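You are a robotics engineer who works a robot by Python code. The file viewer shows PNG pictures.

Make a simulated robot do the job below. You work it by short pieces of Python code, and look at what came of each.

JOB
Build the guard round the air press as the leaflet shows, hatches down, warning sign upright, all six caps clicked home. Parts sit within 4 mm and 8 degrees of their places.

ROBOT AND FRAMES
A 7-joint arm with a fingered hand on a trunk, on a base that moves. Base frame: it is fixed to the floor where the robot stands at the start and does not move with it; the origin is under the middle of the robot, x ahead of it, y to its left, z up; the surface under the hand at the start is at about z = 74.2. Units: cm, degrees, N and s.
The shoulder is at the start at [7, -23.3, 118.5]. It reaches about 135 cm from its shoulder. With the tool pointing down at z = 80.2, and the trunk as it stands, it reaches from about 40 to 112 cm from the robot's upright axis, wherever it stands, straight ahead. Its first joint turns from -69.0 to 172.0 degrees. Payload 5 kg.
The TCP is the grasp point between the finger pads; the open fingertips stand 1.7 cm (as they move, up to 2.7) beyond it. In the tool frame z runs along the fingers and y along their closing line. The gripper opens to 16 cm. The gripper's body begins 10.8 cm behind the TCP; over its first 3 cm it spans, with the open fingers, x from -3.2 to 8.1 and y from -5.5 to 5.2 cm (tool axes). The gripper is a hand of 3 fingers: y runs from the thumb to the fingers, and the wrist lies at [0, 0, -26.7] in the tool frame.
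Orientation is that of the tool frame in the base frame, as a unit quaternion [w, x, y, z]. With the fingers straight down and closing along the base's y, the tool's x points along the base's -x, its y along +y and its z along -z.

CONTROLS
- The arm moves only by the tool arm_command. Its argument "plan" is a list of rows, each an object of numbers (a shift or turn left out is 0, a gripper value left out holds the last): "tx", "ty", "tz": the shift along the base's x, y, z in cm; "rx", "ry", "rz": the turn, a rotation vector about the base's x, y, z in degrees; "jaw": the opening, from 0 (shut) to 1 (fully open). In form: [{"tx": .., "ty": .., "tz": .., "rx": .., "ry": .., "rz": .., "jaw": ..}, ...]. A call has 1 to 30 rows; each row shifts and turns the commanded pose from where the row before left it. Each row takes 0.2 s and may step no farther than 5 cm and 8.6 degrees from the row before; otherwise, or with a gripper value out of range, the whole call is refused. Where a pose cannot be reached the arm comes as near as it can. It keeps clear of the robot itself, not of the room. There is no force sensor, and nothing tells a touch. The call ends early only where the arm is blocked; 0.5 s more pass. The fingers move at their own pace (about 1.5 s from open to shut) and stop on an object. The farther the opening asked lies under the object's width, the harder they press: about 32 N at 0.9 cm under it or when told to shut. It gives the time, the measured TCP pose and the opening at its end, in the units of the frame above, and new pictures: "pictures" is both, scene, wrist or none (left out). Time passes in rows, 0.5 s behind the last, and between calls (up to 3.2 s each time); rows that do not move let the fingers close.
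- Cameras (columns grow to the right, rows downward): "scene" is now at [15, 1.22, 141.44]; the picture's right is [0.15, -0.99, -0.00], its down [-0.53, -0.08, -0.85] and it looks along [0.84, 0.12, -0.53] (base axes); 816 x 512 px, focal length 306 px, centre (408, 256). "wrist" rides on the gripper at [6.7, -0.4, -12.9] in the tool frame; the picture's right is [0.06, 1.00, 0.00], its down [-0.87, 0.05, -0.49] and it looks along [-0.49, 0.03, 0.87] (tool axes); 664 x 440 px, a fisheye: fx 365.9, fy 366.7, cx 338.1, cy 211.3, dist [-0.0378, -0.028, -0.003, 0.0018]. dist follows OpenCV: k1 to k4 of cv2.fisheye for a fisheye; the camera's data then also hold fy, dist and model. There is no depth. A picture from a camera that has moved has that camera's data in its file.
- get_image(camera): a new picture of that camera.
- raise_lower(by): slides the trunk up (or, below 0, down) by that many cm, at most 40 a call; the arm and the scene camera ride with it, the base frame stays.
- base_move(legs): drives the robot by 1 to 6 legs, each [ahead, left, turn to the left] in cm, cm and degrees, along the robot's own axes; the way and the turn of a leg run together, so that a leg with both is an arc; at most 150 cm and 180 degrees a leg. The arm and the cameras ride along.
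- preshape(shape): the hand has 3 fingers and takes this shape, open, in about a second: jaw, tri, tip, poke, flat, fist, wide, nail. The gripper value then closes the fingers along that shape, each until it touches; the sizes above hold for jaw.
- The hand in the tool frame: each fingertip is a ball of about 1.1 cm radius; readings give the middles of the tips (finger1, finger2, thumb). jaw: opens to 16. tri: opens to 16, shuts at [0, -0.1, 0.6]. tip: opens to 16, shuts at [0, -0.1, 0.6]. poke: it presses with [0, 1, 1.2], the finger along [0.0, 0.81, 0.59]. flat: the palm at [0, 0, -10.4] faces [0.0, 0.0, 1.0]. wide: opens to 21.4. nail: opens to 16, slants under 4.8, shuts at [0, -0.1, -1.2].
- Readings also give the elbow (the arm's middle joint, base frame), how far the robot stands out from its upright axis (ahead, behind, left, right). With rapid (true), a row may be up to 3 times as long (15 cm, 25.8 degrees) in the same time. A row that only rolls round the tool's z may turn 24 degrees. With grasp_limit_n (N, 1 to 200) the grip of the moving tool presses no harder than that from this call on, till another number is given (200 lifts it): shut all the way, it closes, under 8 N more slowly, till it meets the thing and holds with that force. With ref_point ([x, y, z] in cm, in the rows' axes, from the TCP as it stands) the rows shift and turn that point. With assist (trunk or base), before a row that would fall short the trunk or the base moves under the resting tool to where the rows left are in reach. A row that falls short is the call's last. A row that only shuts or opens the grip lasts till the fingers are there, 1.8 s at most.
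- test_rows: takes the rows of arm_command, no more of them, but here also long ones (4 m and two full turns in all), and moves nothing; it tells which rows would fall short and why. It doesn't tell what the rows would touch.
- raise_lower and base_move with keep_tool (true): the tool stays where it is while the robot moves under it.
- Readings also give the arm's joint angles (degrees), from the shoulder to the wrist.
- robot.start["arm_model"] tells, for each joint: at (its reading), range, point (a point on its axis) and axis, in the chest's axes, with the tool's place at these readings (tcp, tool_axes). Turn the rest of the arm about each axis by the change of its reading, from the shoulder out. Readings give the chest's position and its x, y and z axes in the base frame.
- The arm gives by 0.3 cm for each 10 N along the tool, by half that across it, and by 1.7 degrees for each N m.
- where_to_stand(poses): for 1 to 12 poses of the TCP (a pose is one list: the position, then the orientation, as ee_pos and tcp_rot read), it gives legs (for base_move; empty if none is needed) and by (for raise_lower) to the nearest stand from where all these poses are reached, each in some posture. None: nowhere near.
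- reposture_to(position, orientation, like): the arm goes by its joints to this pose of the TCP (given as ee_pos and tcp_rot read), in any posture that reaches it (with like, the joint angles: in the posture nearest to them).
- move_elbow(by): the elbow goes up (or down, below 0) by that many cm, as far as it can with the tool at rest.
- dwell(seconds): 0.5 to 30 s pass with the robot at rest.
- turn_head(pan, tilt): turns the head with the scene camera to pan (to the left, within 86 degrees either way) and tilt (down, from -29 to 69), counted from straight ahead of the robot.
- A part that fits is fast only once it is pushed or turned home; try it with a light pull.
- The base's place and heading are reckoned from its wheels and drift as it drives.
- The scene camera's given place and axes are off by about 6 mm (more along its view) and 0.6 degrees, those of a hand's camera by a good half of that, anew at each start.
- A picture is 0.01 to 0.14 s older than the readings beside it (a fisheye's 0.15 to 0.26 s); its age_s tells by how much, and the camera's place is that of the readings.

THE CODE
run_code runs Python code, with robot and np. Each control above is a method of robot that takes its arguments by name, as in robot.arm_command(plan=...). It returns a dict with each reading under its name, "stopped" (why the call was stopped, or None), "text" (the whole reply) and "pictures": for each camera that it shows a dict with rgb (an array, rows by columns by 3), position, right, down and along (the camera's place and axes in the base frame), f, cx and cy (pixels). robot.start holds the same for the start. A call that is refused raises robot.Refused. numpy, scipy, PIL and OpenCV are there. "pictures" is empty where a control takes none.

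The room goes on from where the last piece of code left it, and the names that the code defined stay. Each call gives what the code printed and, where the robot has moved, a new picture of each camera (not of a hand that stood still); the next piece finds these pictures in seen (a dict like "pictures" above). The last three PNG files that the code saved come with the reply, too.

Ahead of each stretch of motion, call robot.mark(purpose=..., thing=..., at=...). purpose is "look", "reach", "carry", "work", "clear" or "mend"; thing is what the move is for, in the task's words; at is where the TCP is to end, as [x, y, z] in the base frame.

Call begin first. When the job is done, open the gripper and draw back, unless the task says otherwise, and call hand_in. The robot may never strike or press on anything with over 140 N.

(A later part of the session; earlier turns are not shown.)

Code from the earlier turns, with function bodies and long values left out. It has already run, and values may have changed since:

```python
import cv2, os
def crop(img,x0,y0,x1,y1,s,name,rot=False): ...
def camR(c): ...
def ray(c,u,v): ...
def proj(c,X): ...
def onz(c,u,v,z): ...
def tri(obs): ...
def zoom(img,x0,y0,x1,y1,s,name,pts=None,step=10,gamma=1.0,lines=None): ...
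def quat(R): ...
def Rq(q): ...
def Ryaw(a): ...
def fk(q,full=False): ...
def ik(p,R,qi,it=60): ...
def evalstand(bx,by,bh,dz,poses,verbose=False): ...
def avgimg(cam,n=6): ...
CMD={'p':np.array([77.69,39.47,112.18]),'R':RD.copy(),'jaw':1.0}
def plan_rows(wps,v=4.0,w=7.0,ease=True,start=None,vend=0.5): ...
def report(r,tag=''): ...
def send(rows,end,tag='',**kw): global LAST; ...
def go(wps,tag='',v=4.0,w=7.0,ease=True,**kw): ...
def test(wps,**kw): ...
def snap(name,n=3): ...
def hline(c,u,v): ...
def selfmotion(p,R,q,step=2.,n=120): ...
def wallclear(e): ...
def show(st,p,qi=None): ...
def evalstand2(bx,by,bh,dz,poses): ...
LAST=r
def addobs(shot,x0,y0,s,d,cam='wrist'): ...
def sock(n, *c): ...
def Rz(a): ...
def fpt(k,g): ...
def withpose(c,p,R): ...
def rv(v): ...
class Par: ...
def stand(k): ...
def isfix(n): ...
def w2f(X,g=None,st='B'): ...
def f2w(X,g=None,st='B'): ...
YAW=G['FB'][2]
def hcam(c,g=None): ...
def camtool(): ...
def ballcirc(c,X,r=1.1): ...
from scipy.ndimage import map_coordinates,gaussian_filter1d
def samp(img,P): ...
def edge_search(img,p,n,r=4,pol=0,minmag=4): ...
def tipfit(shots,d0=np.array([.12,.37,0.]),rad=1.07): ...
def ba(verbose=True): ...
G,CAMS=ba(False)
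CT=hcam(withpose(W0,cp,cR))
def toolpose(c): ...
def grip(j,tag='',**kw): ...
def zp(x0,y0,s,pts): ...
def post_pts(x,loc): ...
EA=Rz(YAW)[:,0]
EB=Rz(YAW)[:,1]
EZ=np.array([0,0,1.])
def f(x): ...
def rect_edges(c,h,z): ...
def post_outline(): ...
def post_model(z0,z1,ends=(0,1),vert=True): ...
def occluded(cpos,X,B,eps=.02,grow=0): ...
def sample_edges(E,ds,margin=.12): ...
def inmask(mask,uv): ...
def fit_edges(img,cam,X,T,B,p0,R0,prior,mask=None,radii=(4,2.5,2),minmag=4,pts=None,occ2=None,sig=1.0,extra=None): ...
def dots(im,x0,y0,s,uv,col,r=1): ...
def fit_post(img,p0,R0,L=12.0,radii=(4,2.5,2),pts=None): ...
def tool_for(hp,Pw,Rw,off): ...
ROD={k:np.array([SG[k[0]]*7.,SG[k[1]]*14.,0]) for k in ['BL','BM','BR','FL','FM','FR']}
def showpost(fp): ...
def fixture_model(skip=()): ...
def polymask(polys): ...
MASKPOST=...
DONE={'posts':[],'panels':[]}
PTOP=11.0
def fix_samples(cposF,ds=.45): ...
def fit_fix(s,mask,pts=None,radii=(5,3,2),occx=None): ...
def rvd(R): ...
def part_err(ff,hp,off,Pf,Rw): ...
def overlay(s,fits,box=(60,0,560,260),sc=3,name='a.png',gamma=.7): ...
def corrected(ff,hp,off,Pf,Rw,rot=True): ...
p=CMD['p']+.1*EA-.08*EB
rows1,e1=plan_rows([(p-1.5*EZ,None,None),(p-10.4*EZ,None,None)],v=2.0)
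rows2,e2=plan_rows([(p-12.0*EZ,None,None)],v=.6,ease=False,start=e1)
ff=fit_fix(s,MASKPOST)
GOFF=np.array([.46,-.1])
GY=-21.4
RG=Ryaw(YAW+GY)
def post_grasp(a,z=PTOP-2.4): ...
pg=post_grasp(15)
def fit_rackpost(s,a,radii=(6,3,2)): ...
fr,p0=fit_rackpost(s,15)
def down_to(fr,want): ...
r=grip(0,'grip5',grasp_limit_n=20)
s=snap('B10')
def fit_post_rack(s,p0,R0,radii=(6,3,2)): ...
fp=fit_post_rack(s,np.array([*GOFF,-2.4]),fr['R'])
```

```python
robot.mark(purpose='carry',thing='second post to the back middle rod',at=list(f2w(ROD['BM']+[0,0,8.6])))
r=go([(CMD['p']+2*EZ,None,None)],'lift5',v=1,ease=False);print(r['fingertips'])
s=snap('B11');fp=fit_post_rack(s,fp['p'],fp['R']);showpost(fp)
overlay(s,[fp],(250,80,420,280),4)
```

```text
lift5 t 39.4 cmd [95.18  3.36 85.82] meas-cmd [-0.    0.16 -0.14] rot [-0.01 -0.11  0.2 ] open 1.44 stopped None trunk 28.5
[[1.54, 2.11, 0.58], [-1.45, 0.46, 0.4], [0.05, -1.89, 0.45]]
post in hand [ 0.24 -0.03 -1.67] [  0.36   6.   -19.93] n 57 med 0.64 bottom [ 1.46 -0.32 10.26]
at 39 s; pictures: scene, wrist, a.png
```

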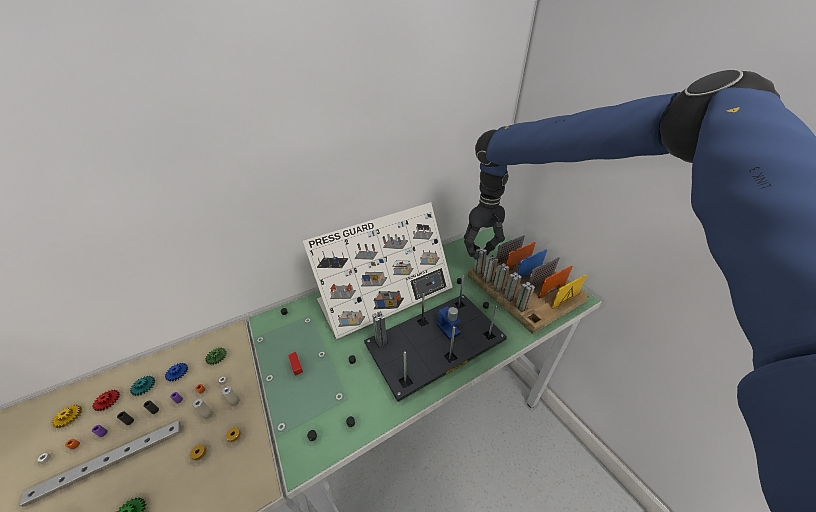

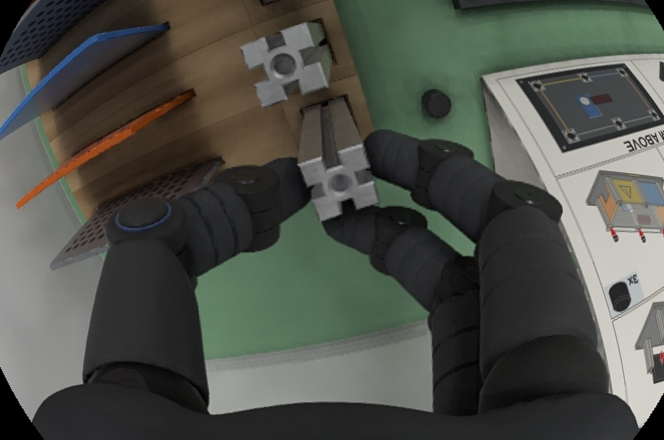

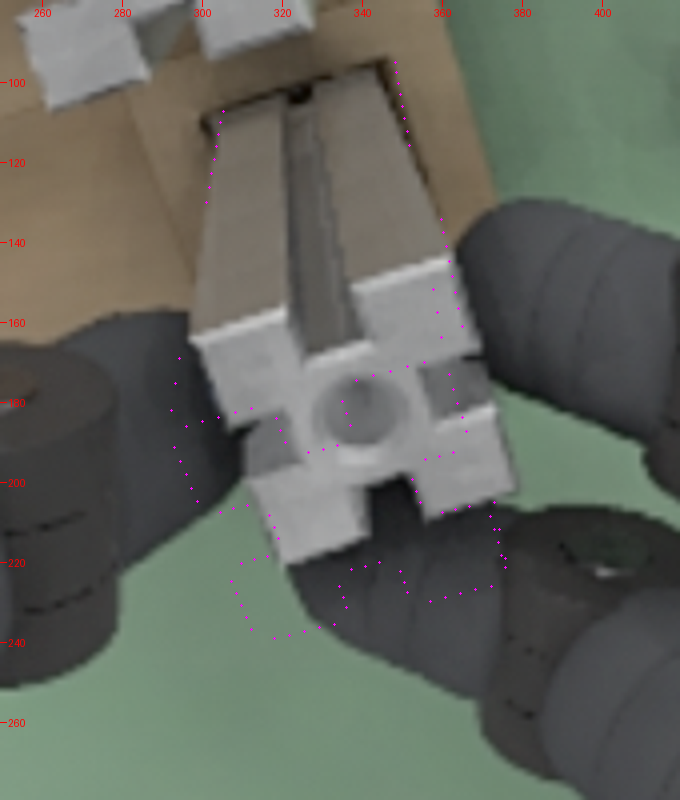

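```python
robot.mark(purpose='mend',thing='second post, grip anew',at=list(CMD['p']-2*EZ))
r=grip(3.8/16,'open',grasp_limit_n=200)
r=go([(CMD['p']-2.1*EZ,None,None)],'down5b',v=1.5,ease=False)
r=grip(0,'grip5b');print(r['fingertips'])
s=snap('B12');fp=fit_post_rack(s,np.array([*GOFF,-2.4]),fr['R'],(8,4,2));showpost(fp)
for t in LAST['fingertips']: print((np.array(t)-fp['p'])@fp['R'])
overlay(s,[fp],(250,80,420,280),4)
```

```text
open t 40.7 cmd [95.18  3.36 85.82] meas-cmd [ 0.1   0.09 -0.11] rot [-0.13 -0.1   0.2 ] open 3.84 stopped None trunk 28.5
down5b t 41.5 cmd [95.18  3.36 83.72] meas-cmd [0.15 0.15 0.02] rot [-0.13 -0.1   0.2 ] open 3.77 stopped None trunk 28.5
grip5b t 42.8 cmd [95.18  3.36 83.72] meas-cmd [0.13 0.16 0.03] rot [-0.13 -0.1   0.2 ] open 1.64 stopped None trunk 28.5
[[1.53, 2.1, 0.7], [-1.49, 1.42, 0.62], [0.03, -2.31, 0.48]]
post in hand [ 0.69 -0.04 -2.49] [  1.54  -0.46 -19.31] n 109 med 0.31 bottom [ 0.54 -0.34  9.51]
[0.09 2.38 3.12]
[-2.53  0.74  3.1 ]
[ 0.14 -2.28  3.03]
at 43 s; pictures: scene, wrist, a.png
```

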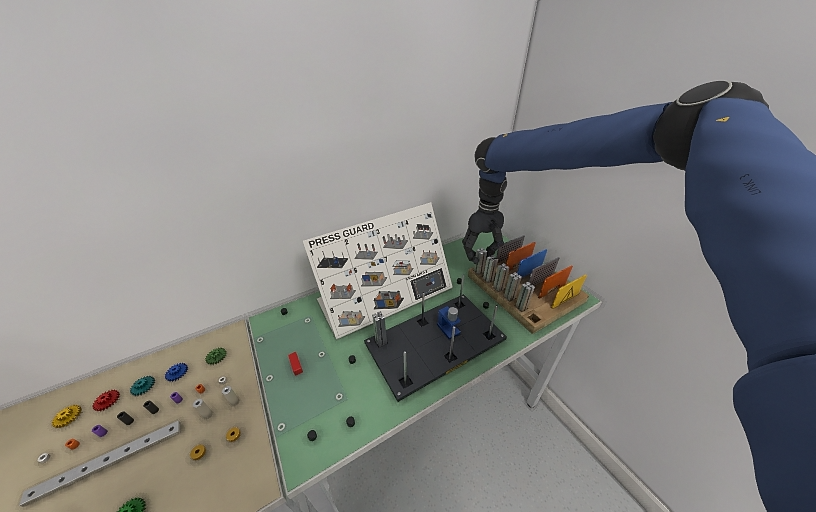

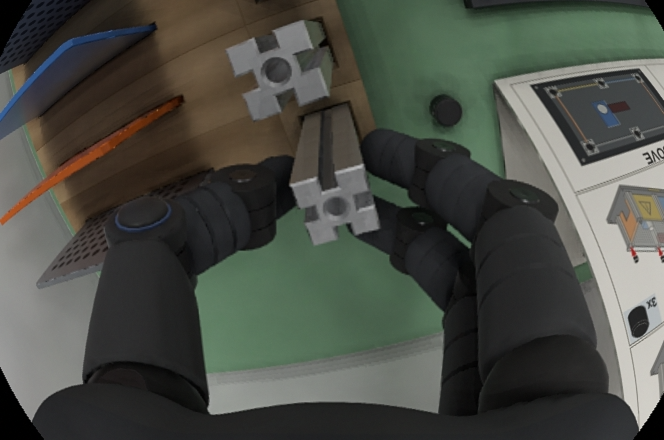

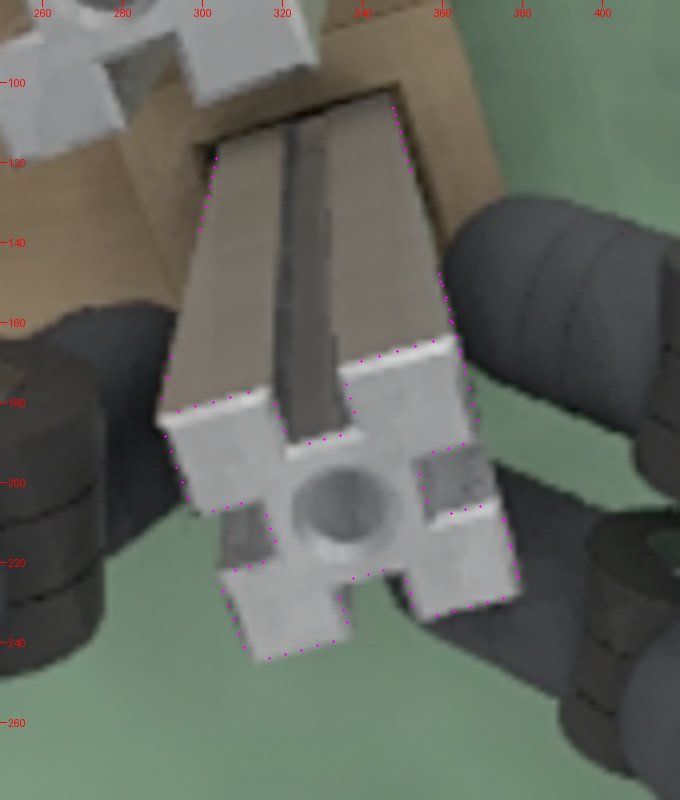

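```python
r=send([dict(jaw=0)]*3,{},'hold');print(r['fingertips'])
s=snap('B13');fp=fit_post_rack(s,fp['p'],fp['R'],(8,4,2));showpost(fp)
for t in LAST['fingertips']: print((np.array(t)-fp['p'])@fp['R'])
overlay(s,[fp],(250,80,420,280),4)
```

```text
hold t 43.8 cmd [95.18  3.36 83.72] meas-cmd [ 0.12  0.17 -0.  ] rot [-0.13 -0.1   0.2 ] open 1.3 stopped None trunk 28.5
[[1.45, 2.22, 0.64], [-1.56, 0.21, 0.29], [-0.05, -1.65, 0.29]]
post in hand [ 0.74 -0.14 -2.7 ] [ -0.72   0.41 -22.97] n 49 med 0.57 bottom [ 0.85 -0.01  9.3 ]
[-0.28  2.41  3.37]
[-2.27 -0.61  2.97]
[-0.15 -1.74  2.97]
at 44 s; pictures: scene, wrist, a.png
```

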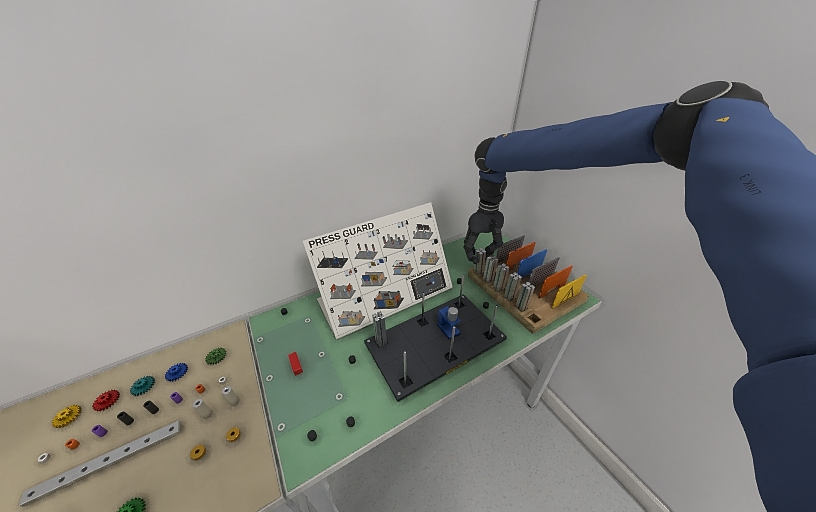

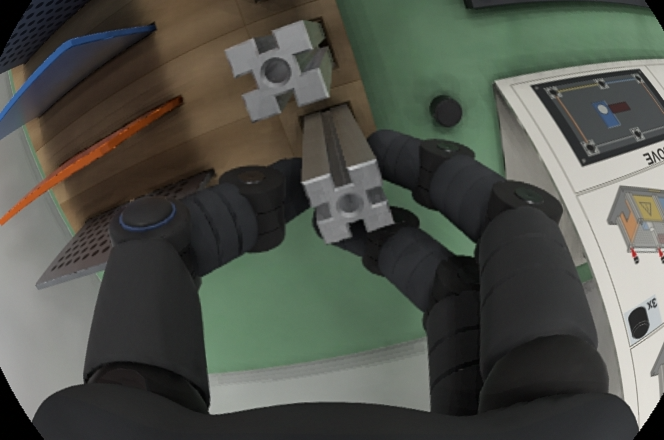

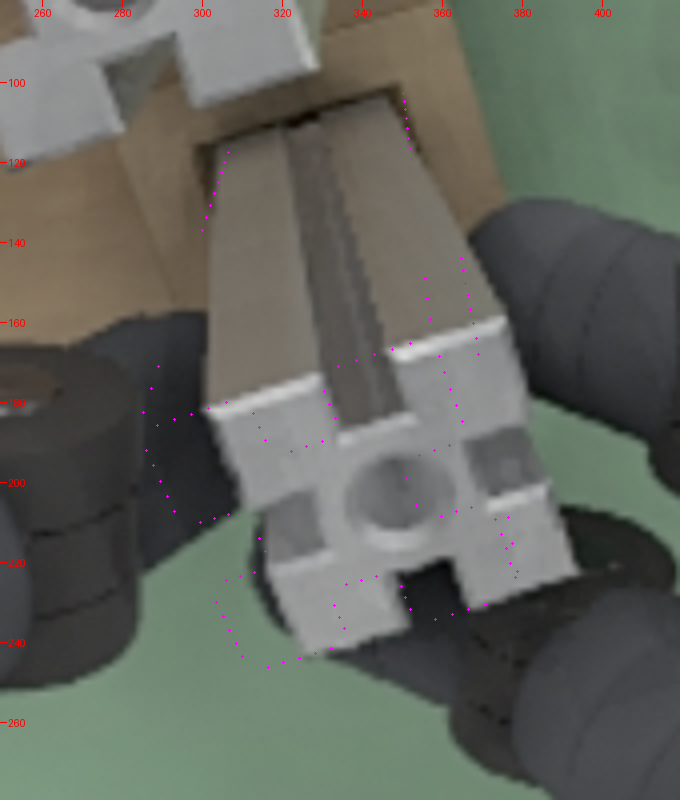

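```python
def gradmag(img,sg=1.0):
    a=cv2.GaussianBlur(img.astype(np.float32),(0,0),sg)
    return cv2.Sobel(a,cv2.CV_32F,1,0)/8,cv2.Sobel(a,cv2.CV_32F,0,1)/8
def find_post(s,p0,yaw0,L=12.0,span=.9,zs=(0,),dyaw=(-12,-6,0,6,12),tilt=None):
    """coarse search of the top face, then of the tilt, then the edge fit"""
    img=s['wrist']['rgb'];gx,gy=gradmag(img.mean(2),1.3)
    E,B=post_model(0,L,ends=(0,),vert=False);X,T=sample_edges(E,.2,.1)
    N=np.c_[-T[:,1],T[:,0],0*T[:,0]]  # inward normals
    best=(-1e9,)
    for dz in zs:
      for dy_ in dyaw:
        R=Rz(yaw0+dy_);Xw=X@R.T+p0+[0,0,dz];uv=proj(CT,Xw);n=proj(CT,Xw+.02*N@R.T)-uv;n/=np.linalg.norm(n,axis=1)[:,None]
        J=np.array([(proj(CT,p0+[0,0,dz]+d)-proj(CT,p0+[0,0,dz]))[0] for d in ([1,0,0],[0,1,0])]).T
        m=int(span*28)
        du,dv=np.meshgrid(np.arange(-m,m+1,1.5),np.arange(-m,m+1,1.5));U=uv[:,0]+du.ravel()[:,None];V=uv[:,1]+dv.ravel()[:,None]
        sc=np.clip(map_coordinates(gx,[V,U],order=1)*n[:,0]+map_coordinates(gy,[V,U],order=1)*n[:,1],-3,8).mean(1);i=sc.argmax()
        if sc[i]>best[0]: best=(sc[i],p0+np.r_[np.linalg.solve(J,[du.ravel()[i],dv.ravel()[i]]),dz],R)
    _,p,R=best
    f=fit_edges(img,CT,X,T,B,p,R,[1,1,.5,3,3,10],radii=(4,2.5),minmag=3);p=f['p'];R=Rz(rvd(f['R'])[2])
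    E,B=post_model(0,L,ends=(1,) if L>10 else ());X2,T2=sample_edges([e for e in E if e[0][2]!=e[1][2]],.4);k=(X2[:,2]<1.6)|(X2[:,2]>5);X2,T2=X2[k],T2[k]
    if L>10: a,b=sample_edges([e for e in E if e[0][2]==e[1][2]],.12,.1);X2=np.vstack([X2,a]);T2=np.vstack([T2,b])
    gx,gy=gradmag(img,1.0);best=(-1,)
    t0=np.zeros(2) if tilt is None else tilt
    for tx in np.arange(-8,8.1,.5)+t0[0]:
        for ty in np.arange(-10,10.1,.5)+t0[1]:
            Rt=rv([tx,ty,0])@R;vis=~occluded((CT['position']-p)@Rt,X2,B);Xw=X2[vis]@Rt.T+p;uv=proj(CT,Xw);t=proj(CT,Xw+.02*T2[vis]@Rt.T)-uv;t/=np.linalg.norm(t,axis=1)[:,None]
            u=np.round(uv).astype(int);g=np.linalg.norm(gx[u[:,1],u[:,0]]*-t[:,1:2]+gy[u[:,1],u[:,0]]*t[:,0:1],axis=1)
            sc=np.minimum(g,8).mean()
            if sc>best[0]: best=(sc,Rt)
    return fit_post(img,p,best[1],radii=(3,2,2)) if L>10 else fit_post_rack(s,p,best[1],(3,2,2))
fp=find_post(s,np.array([.5,0,-2.45]),-21,L=9);showpost(fp)
for t in LAST['fingertips']: print((np.array(t)-fp['p'])@fp['R'])
overlay(s,[fp],(250,80,420,280),4)
```

```text
post in hand [ 0.89  0.38 -2.57] [  4.42  -1.51 -20.52] n 98 med 0.29 bottom [ 0.42 -0.47  9.39]
[-0.08  2.17  3.05]
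[-2.2  -0.79  2.96]
[-0.13 -2.    3.04]
at 44 s; pictures: a.png
```

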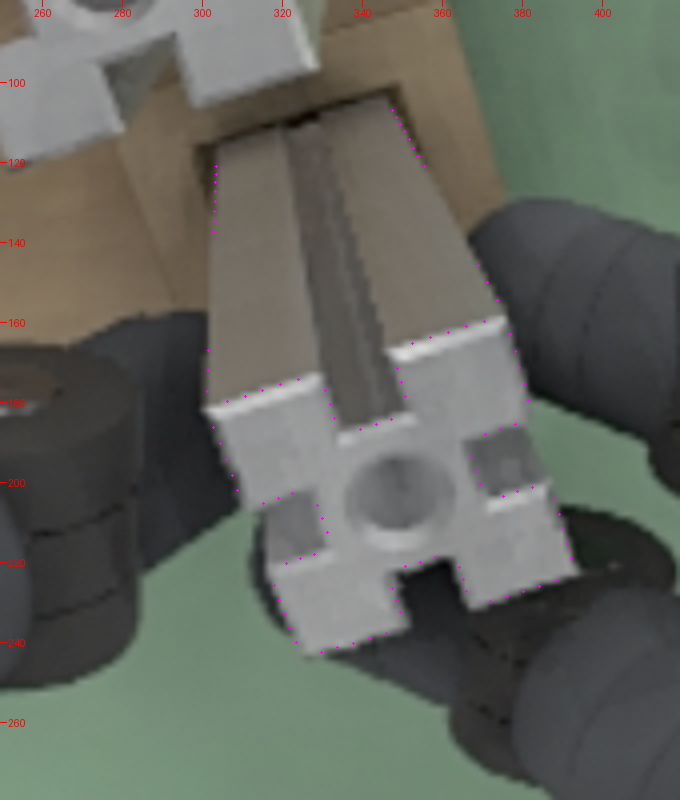

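```python
robot.mark(purpose='carry',thing='second post to the back middle rod',at=list(f2w(ROD['BM']+[0,0,8.6])))
p=CMD['p']+CMD['R']@np.array([-.28,-.36,0])
rows1,e1=plan_rows([(p,None,None)],v=.5,ease=False)
rows2,e2=plan_rows([(p+2*EZ,None,None)],v=1,ease=False,start=e1)
r=send(rows1+rows2,e2,'lift5');print(r['fingertips'])
s=snap('B14');fp=find_post(s,np.array([.7,.1,-2.5]),-21,L=9,zs=(0,1,2));showpost(fp)
for t in LAST['fingertips']: print((np.array(t)-fp['p'])@fp['R'])
overlay(s,[fp],(250,80,420,280),3)
```

```text
lift5 t 44.9 cmd [95.37  2.95 85.72] meas-cmd [ 0.02  0.14 -0.07] rot [ 0.1  -0.13  0.2 ] open 1.15 stopped None trunk 28.5
[[1.45, 2.22, 0.64], [-1.53, 0.16, 0.34], [0.03, -1.6, 0.37]]
post in hand [ 0.9   0.3  -2.56] [  2.39  -1.27 -20.91] n 99 med 0.23 bottom [ 0.55 -0.14  9.43]
[-0.13  2.13  3.11]
[-2.18 -0.86  2.97]
[-0.09 -1.95  3.02]
at 45 s; pictures: scene, wrist, a.png
```

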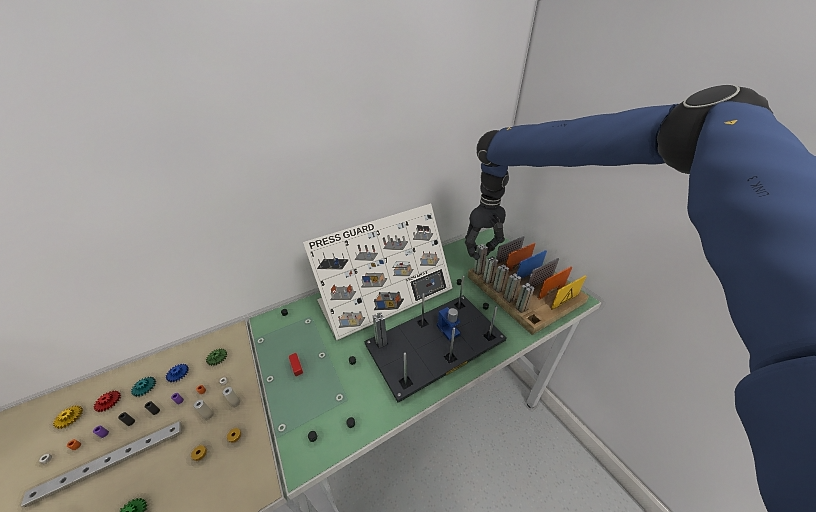

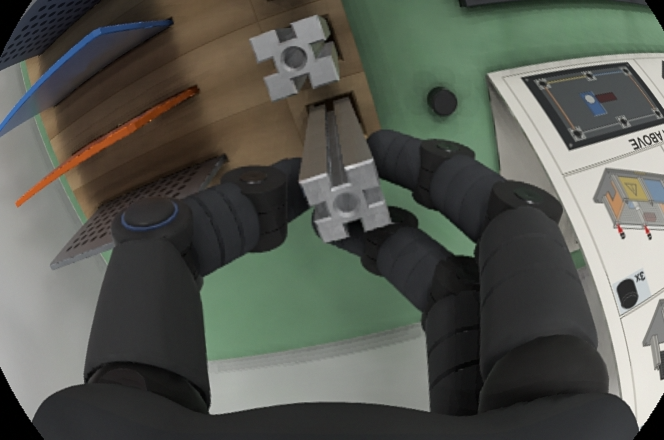

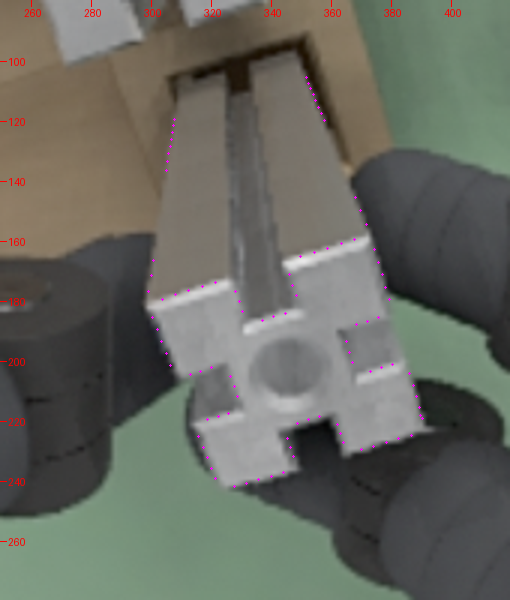

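```python
BIAS=np.array([.15,.12,.05]) # typical (actual - commanded) over the fixture
def carry_post(hp,key,a,up0=3):
    tp,tR=tool_for(hp,f2w(ROD[key]+[0,0,13.9]),Ryaw(YAW),[0,0,12]);tp=tp-BIAS
    p0=CMD['p'].copy();zt=tp[2]+.8
    m=p0+7.5*EB+(ROD[key][0]-a)*.12*EA;m[2]=zt-1
    m2=tp-(3*EB if key[1]!='R' else 2*EB);m2[2]=zt
    return go([(p0+up0*EZ,None,None),(m,tR,None),(m2,None,None),(tp,None,None)],'over'+key,v=3.5)
def look_post(name,hp,key,search=True,show=True):
    s=snap(name)
    fp=find_post(s,hp['p'],rvd(hp['R'])[2],span=.5,dyaw=(-4,0,4)) if search else fit_post(s['wrist']['rgb'],hp['p'],hp['R'])
    showpost(fp)
    m=MASKPOST.copy();cv2.fillPoly(m,[cv2.convexHull(fp['uv'].astype(np.int32))],1);m=cv2.dilate(m,np.ones((5,5),np.uint8))
    ff=fit_fix(s,m);print('fix',ff['x'],'sd',ff['sd'][:3],ff['n'],round(ff['med'],2),'tool-cmd',ff['tp']-CMD['p'])
    e=part_err(ff,fp,[0,0,12],ROD[key],Ryaw(YAW));print('foot',e[0],'turn',e[1])
    if show: overlay(s,[ff,fp],(60,0,620,270),2.7)
    return s,fp,ff
HP=fp
r=carry_post(HP,'BM',15)
s,fp,ff=look_post('B15',HP,'BM')
```

```text
overBM t 47.8 cmd [83.67 29.97 98.41] meas-cmd [ 0.23  0.15 -0.04] rot [-0.22 -0.02  0.06] open 1.05 stopped None trunk 28.5
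post in hand [ 0.93  0.38 -2.6 ] [  3.41  -1.26 -21.08] n 128 med 0.24 bottom [ 0.54 -0.27  9.38]
fix [-0.15  0.06 -0.02  0.09  0.12  0.05] sd [0.06 0.07 0.04] 226 0.46 tool-cmd [ 0.32  0.12 -0.08]
foot [ 0.17 -0.2  13.81] turn [-1.34 -0.04  0.3 ]
at 48 s; pictures: scene, wrist, a.png
```

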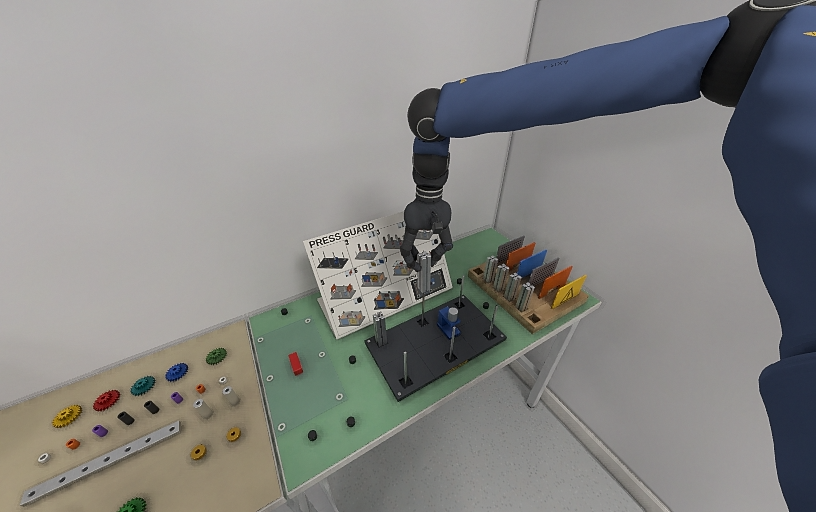

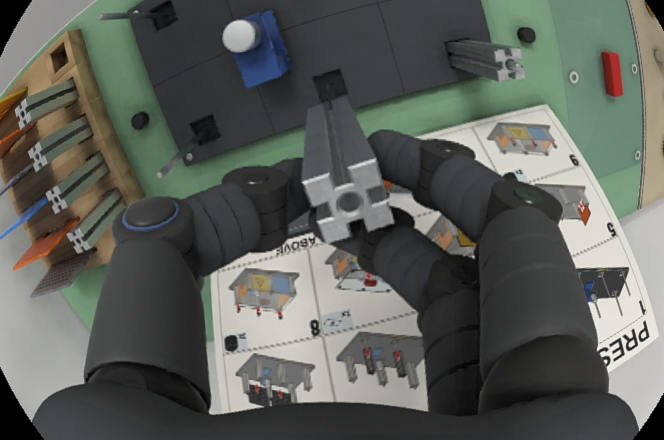

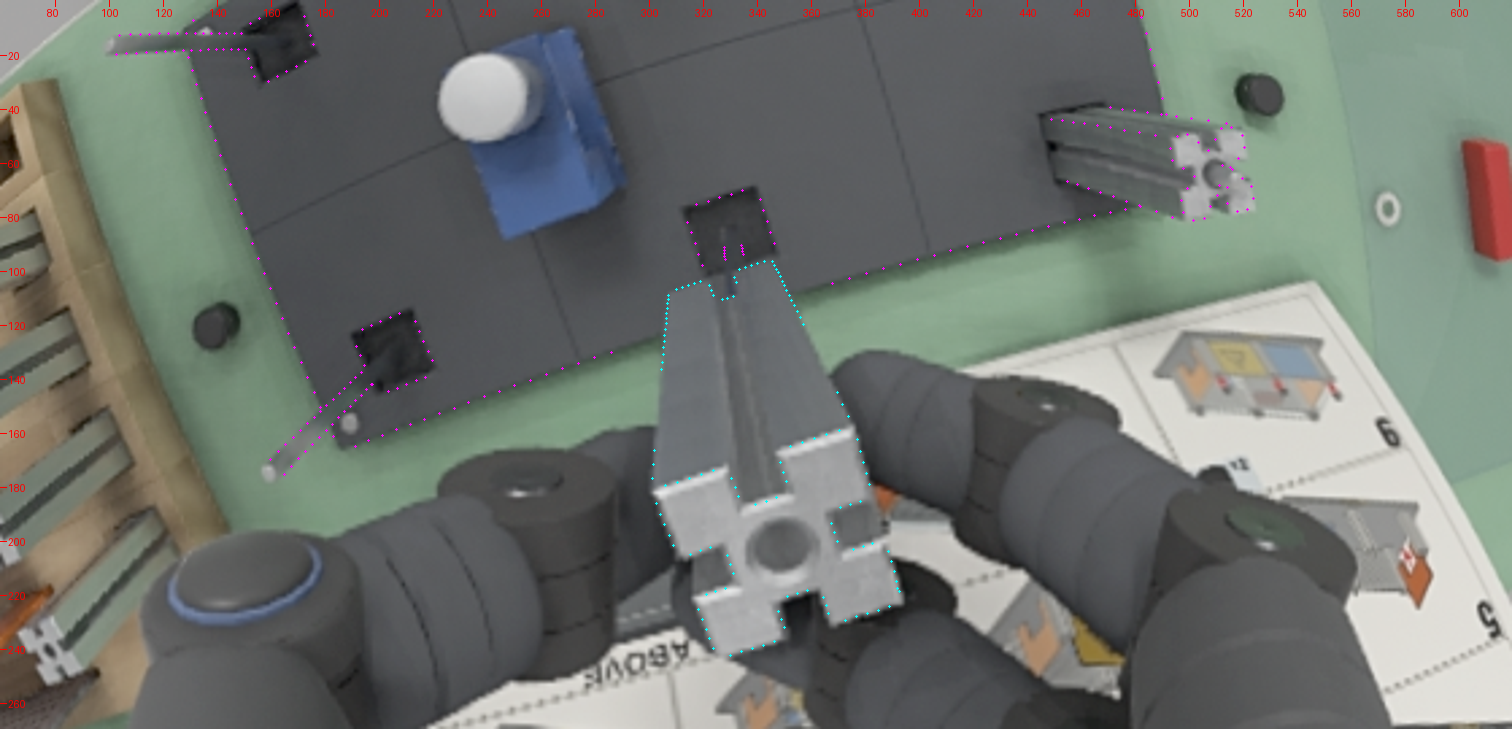

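```python
def fit_placed_post(s,cam,key,mask=None):
    E,B=post_model(0,11,ends=(0,));X1,T1=sample_edges([e for e in E if e[0][2]==e[1][2]],.2,.1);X2,T2=sample_edges([e for e in E if e[0][2]!=e[1][2]],.6)
    f=fit_edges(s['wrist']['rgb'],cam,np.vstack([X1,X2]),np.vstack([T1,T2]),B,f2w(ROD[key]+[0,0,PTOP]),Ryaw(YAW),[.1,.1,.5,.6,.6,4],mask,(4,2.5,2),3)
    print(key,'top',w2f(f['p'])-ROD[key],'turn',rvd(f['R']@Ryaw(YAW).T),'sd',f['sd'][:3],f['n'],round(f['med'],2));return f
sv=DONE['posts'];DONE['posts']=[]
m=MASKPOST.copy();cv2.fillPoly(m,[cv2.convexHull(fp['uv'].astype(np.int32))],1);m=cv2.dilate(m,np.ones((5,5),np.uint8));cv2.rectangle(m,(440,30),(530,88),1,-1)
ff0=fit_fix(s,m);DONE['posts']=sv
print(ff0['x'],ff0['sd'],ff0['n'],ff0['med'],part_err(ff0,fp,[0,0,12],ROD['BM'],Ryaw(YAW)))
f1=fit_placed_post(s,ff0['cam'],'BL')
overlay(s,[ff0,f1],(430,10,550,100),10)
overlay(s,[ff0,f1],(90,0,240,190),6,'b.png')
```

```text
[-0.1   0.03  0.    0.15 -0.   -0.25] [0.08 0.08 0.06 0.11 0.12 0.09] 161 0.40321865928618017 (array([ 0.07, -0.16, 13.78]), array([-1.38,  0.08,  0.61]))
BL top [-0.14  0.06 10.99] turn [-0.17  0.24 -2.99] sd [0.02 0.07 0.14] 106 0.25
at 48 s; pictures: a.png, b.png
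```

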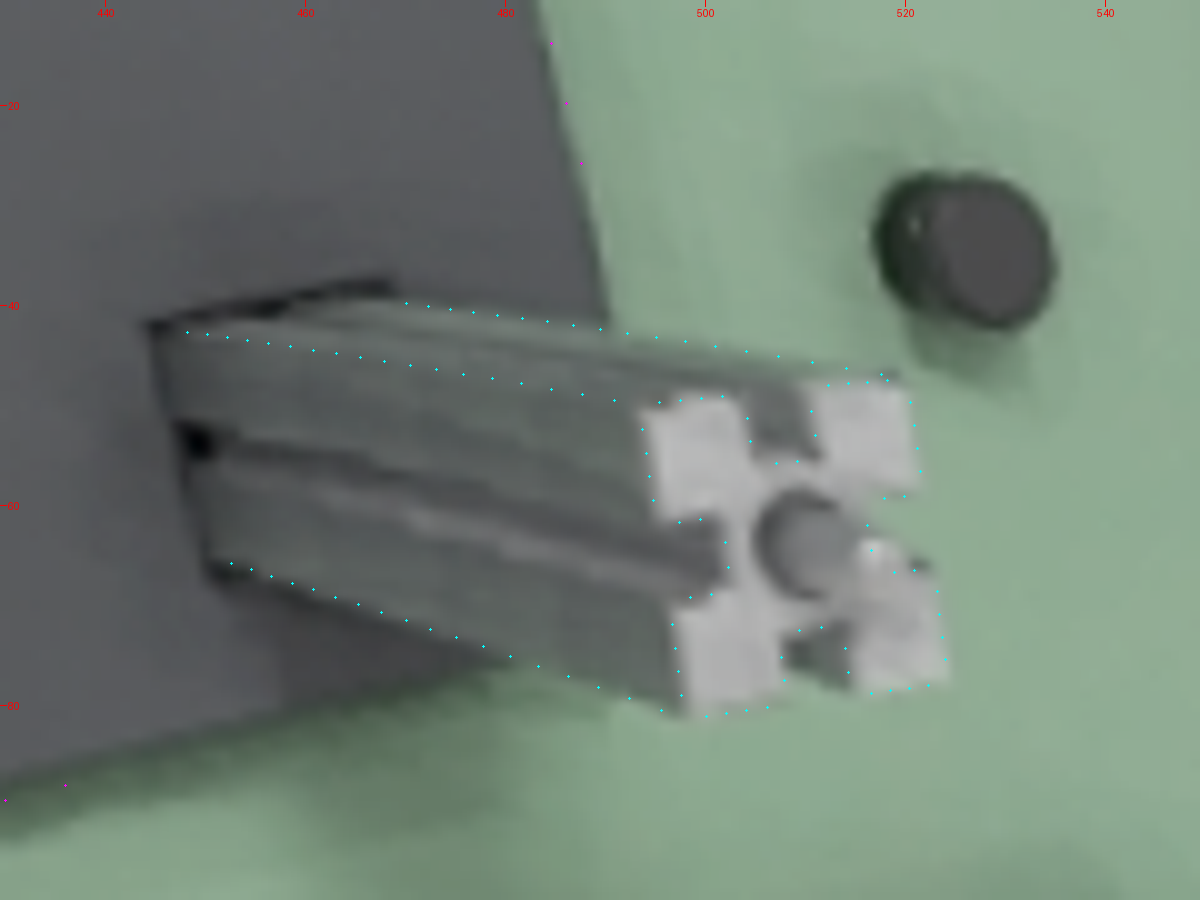

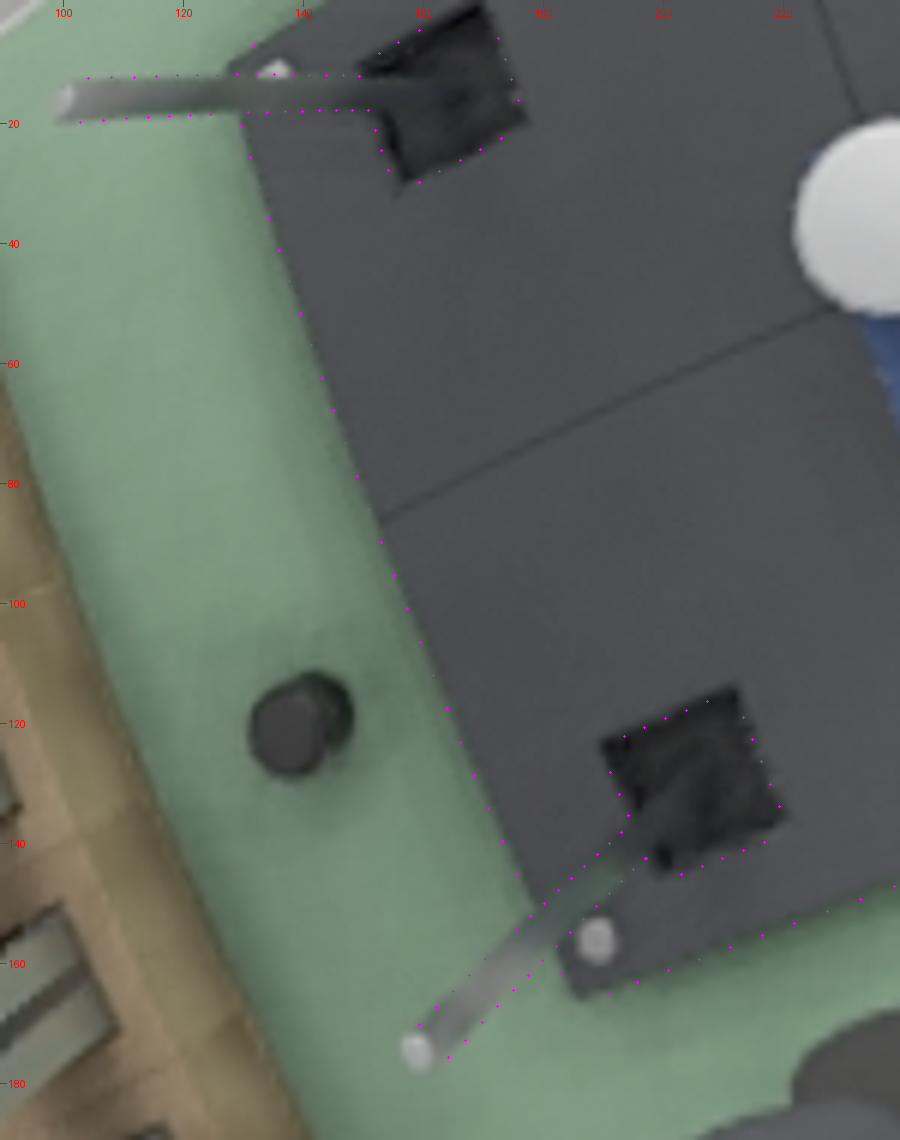

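```python
def thread(ff,hp,key,adj=(0,0)):
    p,R=corrected(ff,hp,[0,0,12],ROD[key]+[adj[0],adj[1],13.0],Ryaw(YAW))
    rows1,e1=plan_rows([(p,R,None)],v=.7,ease=False)
    rows1.append({})
    rows2,e2=plan_rows([(p-2.0*EZ,None,None)],v=.6,ease=False,start=e1)
    rows1[-1]=dict(tx=0.,ty=0.,tz=0.)
    return send(rows1+rows2,e2,'thread'+key)
HP=fp
r=thread(ff,HP,'BM',(.05,-.02))
s,fp,ff=look_post('B16',HP,'BM',search=False,show=False)
```

```text
threadBM t 49.6 cmd [83.56 29.92 95.58] meas-cmd [ 0.06  0.07 -0.04] rot [ 0.08 -0.07 -0.12] open 1.03 stopped None trunk 28.5
post in hand [ 0.93  0.38 -2.58] [  3.4   -1.62 -21.08] n 128 med 0.22 bottom [ 0.47 -0.26  9.4 ]
fix [0.06 0.01 0.12 0.   0.   0.09] sd [0.05 0.07 0.04] 227 0.47 tool-cmd [ 0.2   0.1  -0.16]
foot [-0.03  0.02 10.91] turn [ 0.26 -0.21 -0.22]
at 50 s; pictures: scene, wrist
```

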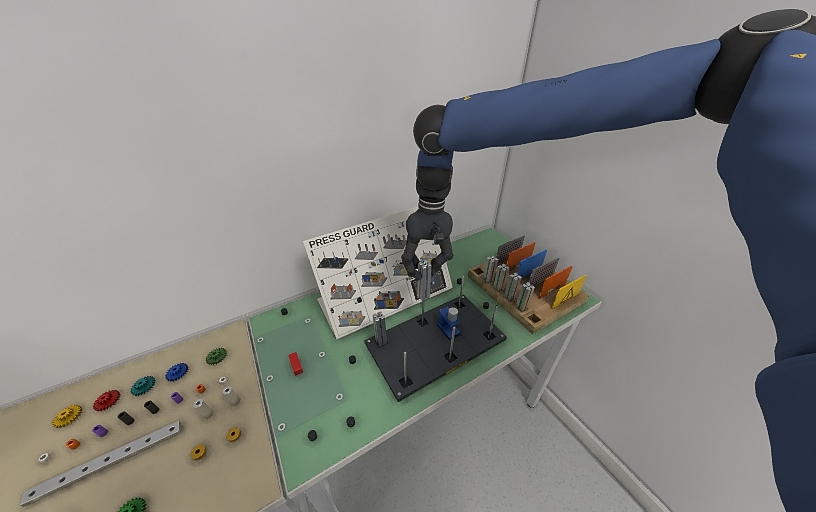

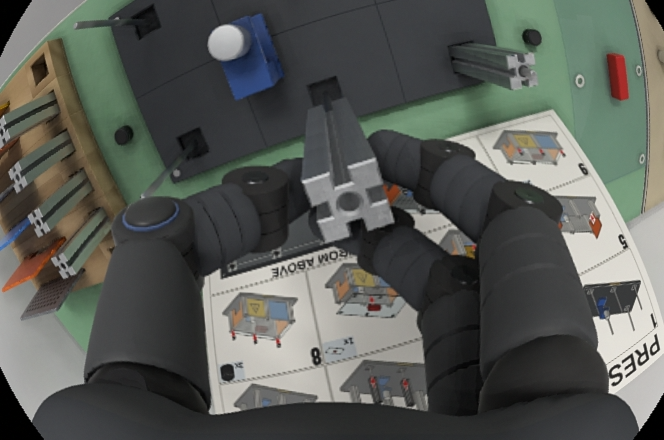

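```python
def triF(obs):
    # obs: (shot,x0,y0,s,X,Y) in the fixture frame, across stands
    L=[]
    for k,x0,y0,sc,X,Y in obs:
        c=CAMS[k];st=stand(k);F=G['F'+st]
        L.append((withpose(c,w2f(c['position'],st=st),Rz(F[2]).T@camR(c)),*zp(x0,y0,sc,[(X,Y)])[0]))
    return tri(L)
print(triF([('A1',185,10,4.5,492,495),('A2',275,45,4.5,610,612)]))
print(triF([('A1',185,10,4.5,432,630),('A2',275,45,4.5,493,724)]))
print(triF([('A1',185,10,4.5,567,634),('A2',275,45,4.5,632,728)]))
```

```text
(array([-0.25, -5.  ,  9.1 ]), [array([-0.1,  0.1]), array([ 0.1, -0.1])])
(array([ 3.95, -6.63,  6.48]), [array([ 0., -0.]), array([-0.,  0.])])
(array([ 3.88, -3.31,  6.41]), [array([ 0.1, -0.2]), array([-0.1,  0.2])])
at 50 s; pictures: none, as the robot has not moved
```

```python
def seat(ff,fp,key):
    e,er=part_err(ff,fp,[0,0,12],ROD[key],Ryaw(YAW))
    eg,_=part_err(ff,fp,[0,0,3],ROD[key],Ryaw(YAW))
    d=-(eg[:2]-e[:2])*.7-e[:2]*.5;d=np.clip(d,-.15,.15)
    p=CMD['p']+d[0]*EA+d[1]*EB;h=e[2]+.95
    rows1,e1=plan_rows([(p-1.5*EZ,None,None),(p-(h-1.6)*EZ,None,None)],v=2.2)
    rows2,e2=plan_rows([(p-h*EZ,None,None)],v=.6,ease=False,start=e1)
    return send(rows1+rows2,e2,'seat'+key)
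r=seat(ff,fp,'BM')
s,fp,ff=look_post('B17',fp,'BM',search=False,show=False)
```

```text
seatBM t 51.8 cmd [83.6  29.94 83.73] meas-cmd [ 0.13  0.18 -0.01] rot [-0.16 -0.17  0.01] open 1.06 stopped None trunk 28.5
post in hand [ 0.92  0.39 -2.57] [  3.85  -1.92 -21.02] n 128 med 0.35 bottom [ 0.38 -0.33  9.4 ]
fix [-0.12 -0.02  0.14  0.19 -0.01  0.05] sd [0.02 0.04 0.02] 148 0.29 tool-cmd [ 0.18  0.15 -0.15]
foot [ 0.07 -0.04 -0.95] turn [-0.41 -0.49 -0.24]
at 52 s; pictures: scene, wrist
```

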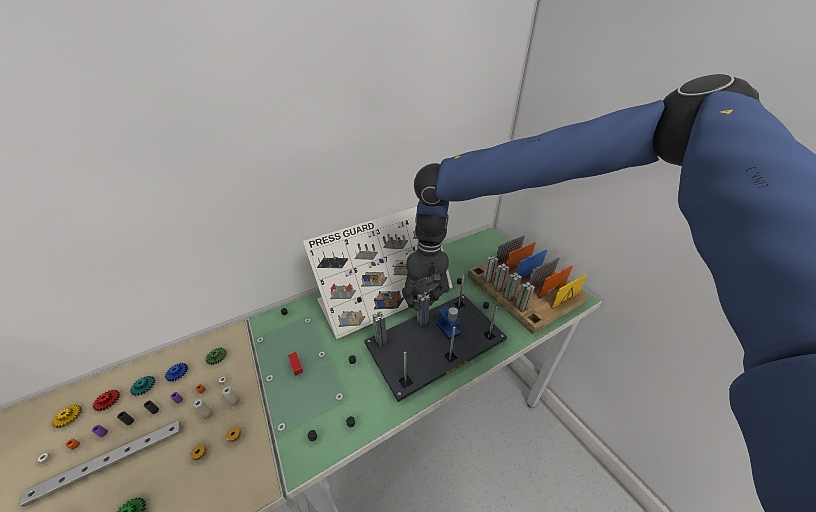

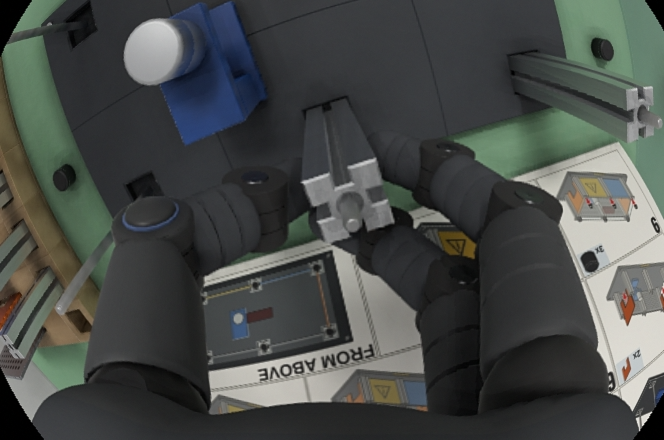

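```python
GOFF=np.array([.75,.15])
def next_post(key,a,name,label):
    robot.mark(purpose='clear',thing='post on the %s rod'%key,at=list(CMD['p']+7*EZ))
    grip(4.4/16,'rel');DONE['posts'].append(key)
    pg=post_grasp(a)-[.05,.12,0]
    robot.mark(purpose='reach',thing=label,at=list(pg))
    p0=CMD['p'].copy();d=pg-p0;d[2]=0;d/=np.linalg.norm(d)
    r=go([(p0+6.5*EZ,None,None),(p0+8.5*EZ+3*d,None,None),(pg+8.3*EZ-3.5*d,RG,None),(pg+6.5*EZ,RG,None)],'pre',v=4);print('wall',wallclear(np.array(r['elbow'])))
    s=snap(name);fr,p0=fit_rackpost(s,a);print('rack post',p0,fr['p'],rvd(fr['R']),fr['n'],fr['med'])
    assert np.linalg.norm(fr['p']-p0)<.4 and fr['n']>50 and fr['med']<.5
    go(down_to(fr,[*GOFF,-2.5]),'down',v=3)
    r=send([dict(jaw=0)]*4,dict(jaw=0),'grip');print(r['fingertips'])
    s=snap(name+'g');fp=find_post(s,np.array([.7,.1,-2.5]),-21,L=9);showpost(fp)
    for t in LAST['fingertips']: print((np.array(t)-fp['p'])@fp['R'])
    overlay(s,[fp],(250,80,420,280),3)
    return s,fp
s,fp=next_post('BM',10,'B18','third post')
```

```text
rel t 53.2 cmd [83.6  29.94 83.73] meas-cmd [0.03 0.15 0.04] rot [ 0.2  -0.09 -0.01] open 4.45 stopped None trunk 28.5
pre t 55.9 cmd [90.52  2.2  90.25] meas-cmd [ 0.2   0.03 -0.18] rot [0.24 0.09 0.31] open 4.43 stopped None trunk 28.5
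wall 32.514091100728514
rack post [0.79 0.22 4.03] [0.85 0.25 4.04] [  0.26  -0.14 -20.91] 76 0.24192922834571556
down t 57.0 cmd [90.44  2.32 83.71] meas-cmd [ 0.12  0.05 -0.01] rot [0.13 0.1  0.31] open 4.43 stopped None trunk 28.5
grip t 59.3 cmd [90.44  2.32 83.71] meas-cmd [ 0.21  0.07 -0.07] rot [ 0.11 -0.01  0.31] open 1.24 stopped None trunk 28.5
[[1.59, 2.22, 0.62], [-1.51, -0.02, 0.08], [0.07, -1.46, 0.29]]
post in hand [ 0.86  0.37 -2.6 ] [  2.74  -0.21 -21.08] n 99 med 0.3 bottom [ 0.71 -0.19  9.39]
[-0.    2.14  3.12]
[-2.08 -1.08  2.72]
[-0.09 -1.85  2.98]
at 59 s; pictures: scene, wrist, a.png
```

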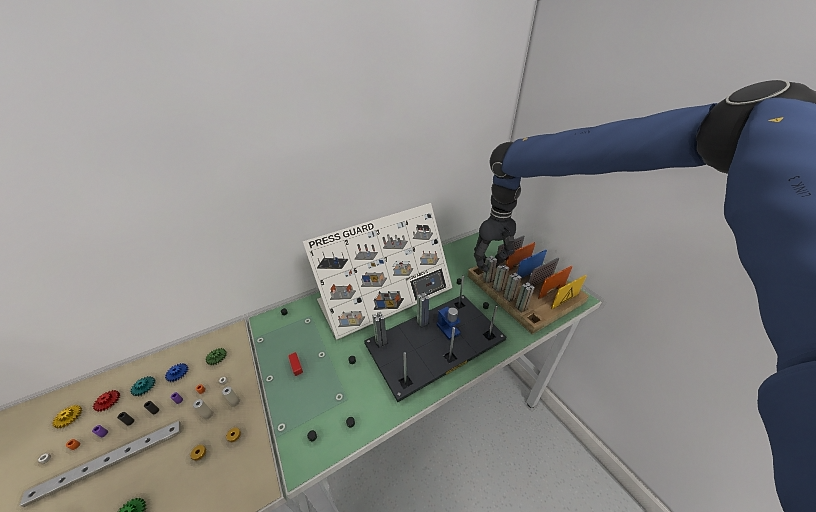

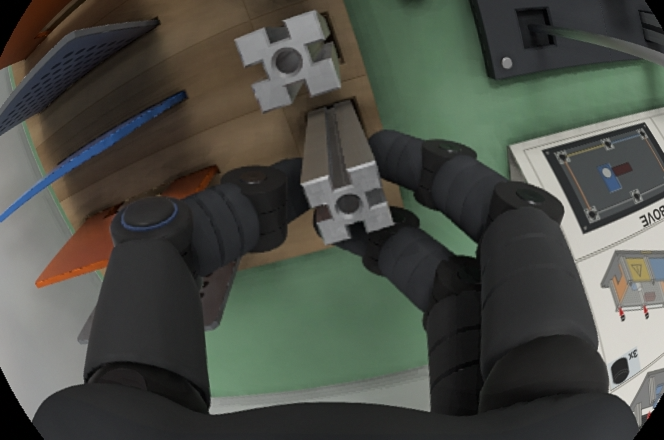

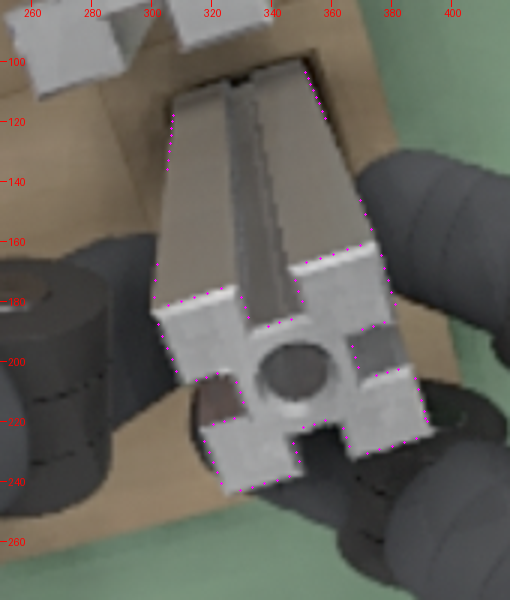

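```python
robot.mark(purpose='carry',thing='third post to the back right rod',at=list(f2w(ROD['BR']+[0,0,8.6])))
HP=fp
r=carry_post(HP,'BR',10,4.5)
s,fp,ff=look_post('B19',HP,'BR')
```

```text
overBR t 61.6 cmd [85.54 16.06 98.38] meas-cmd [0.03 0.29 0.07] rot [-0.18 -0.02 -0.11] open 1.18 stopped None trunk 28.5
post in hand [ 0.93  0.43 -2.62] [  3.47  -0.8  -20.56] n 127 med 0.22 bottom [ 0.63 -0.25  9.36]
fix [-0.11  0.06  0.26 -0.05 -0.17  0.07] sd [0.07 0.07 0.05] 176 0.43 tool-cmd [ 0.    0.17 -0.34]
foot [-0.1  -0.03 13.54] turn [-0.9  -0.38 -0.62]
at 62 s; pictures: scene, wrist, a.png
```

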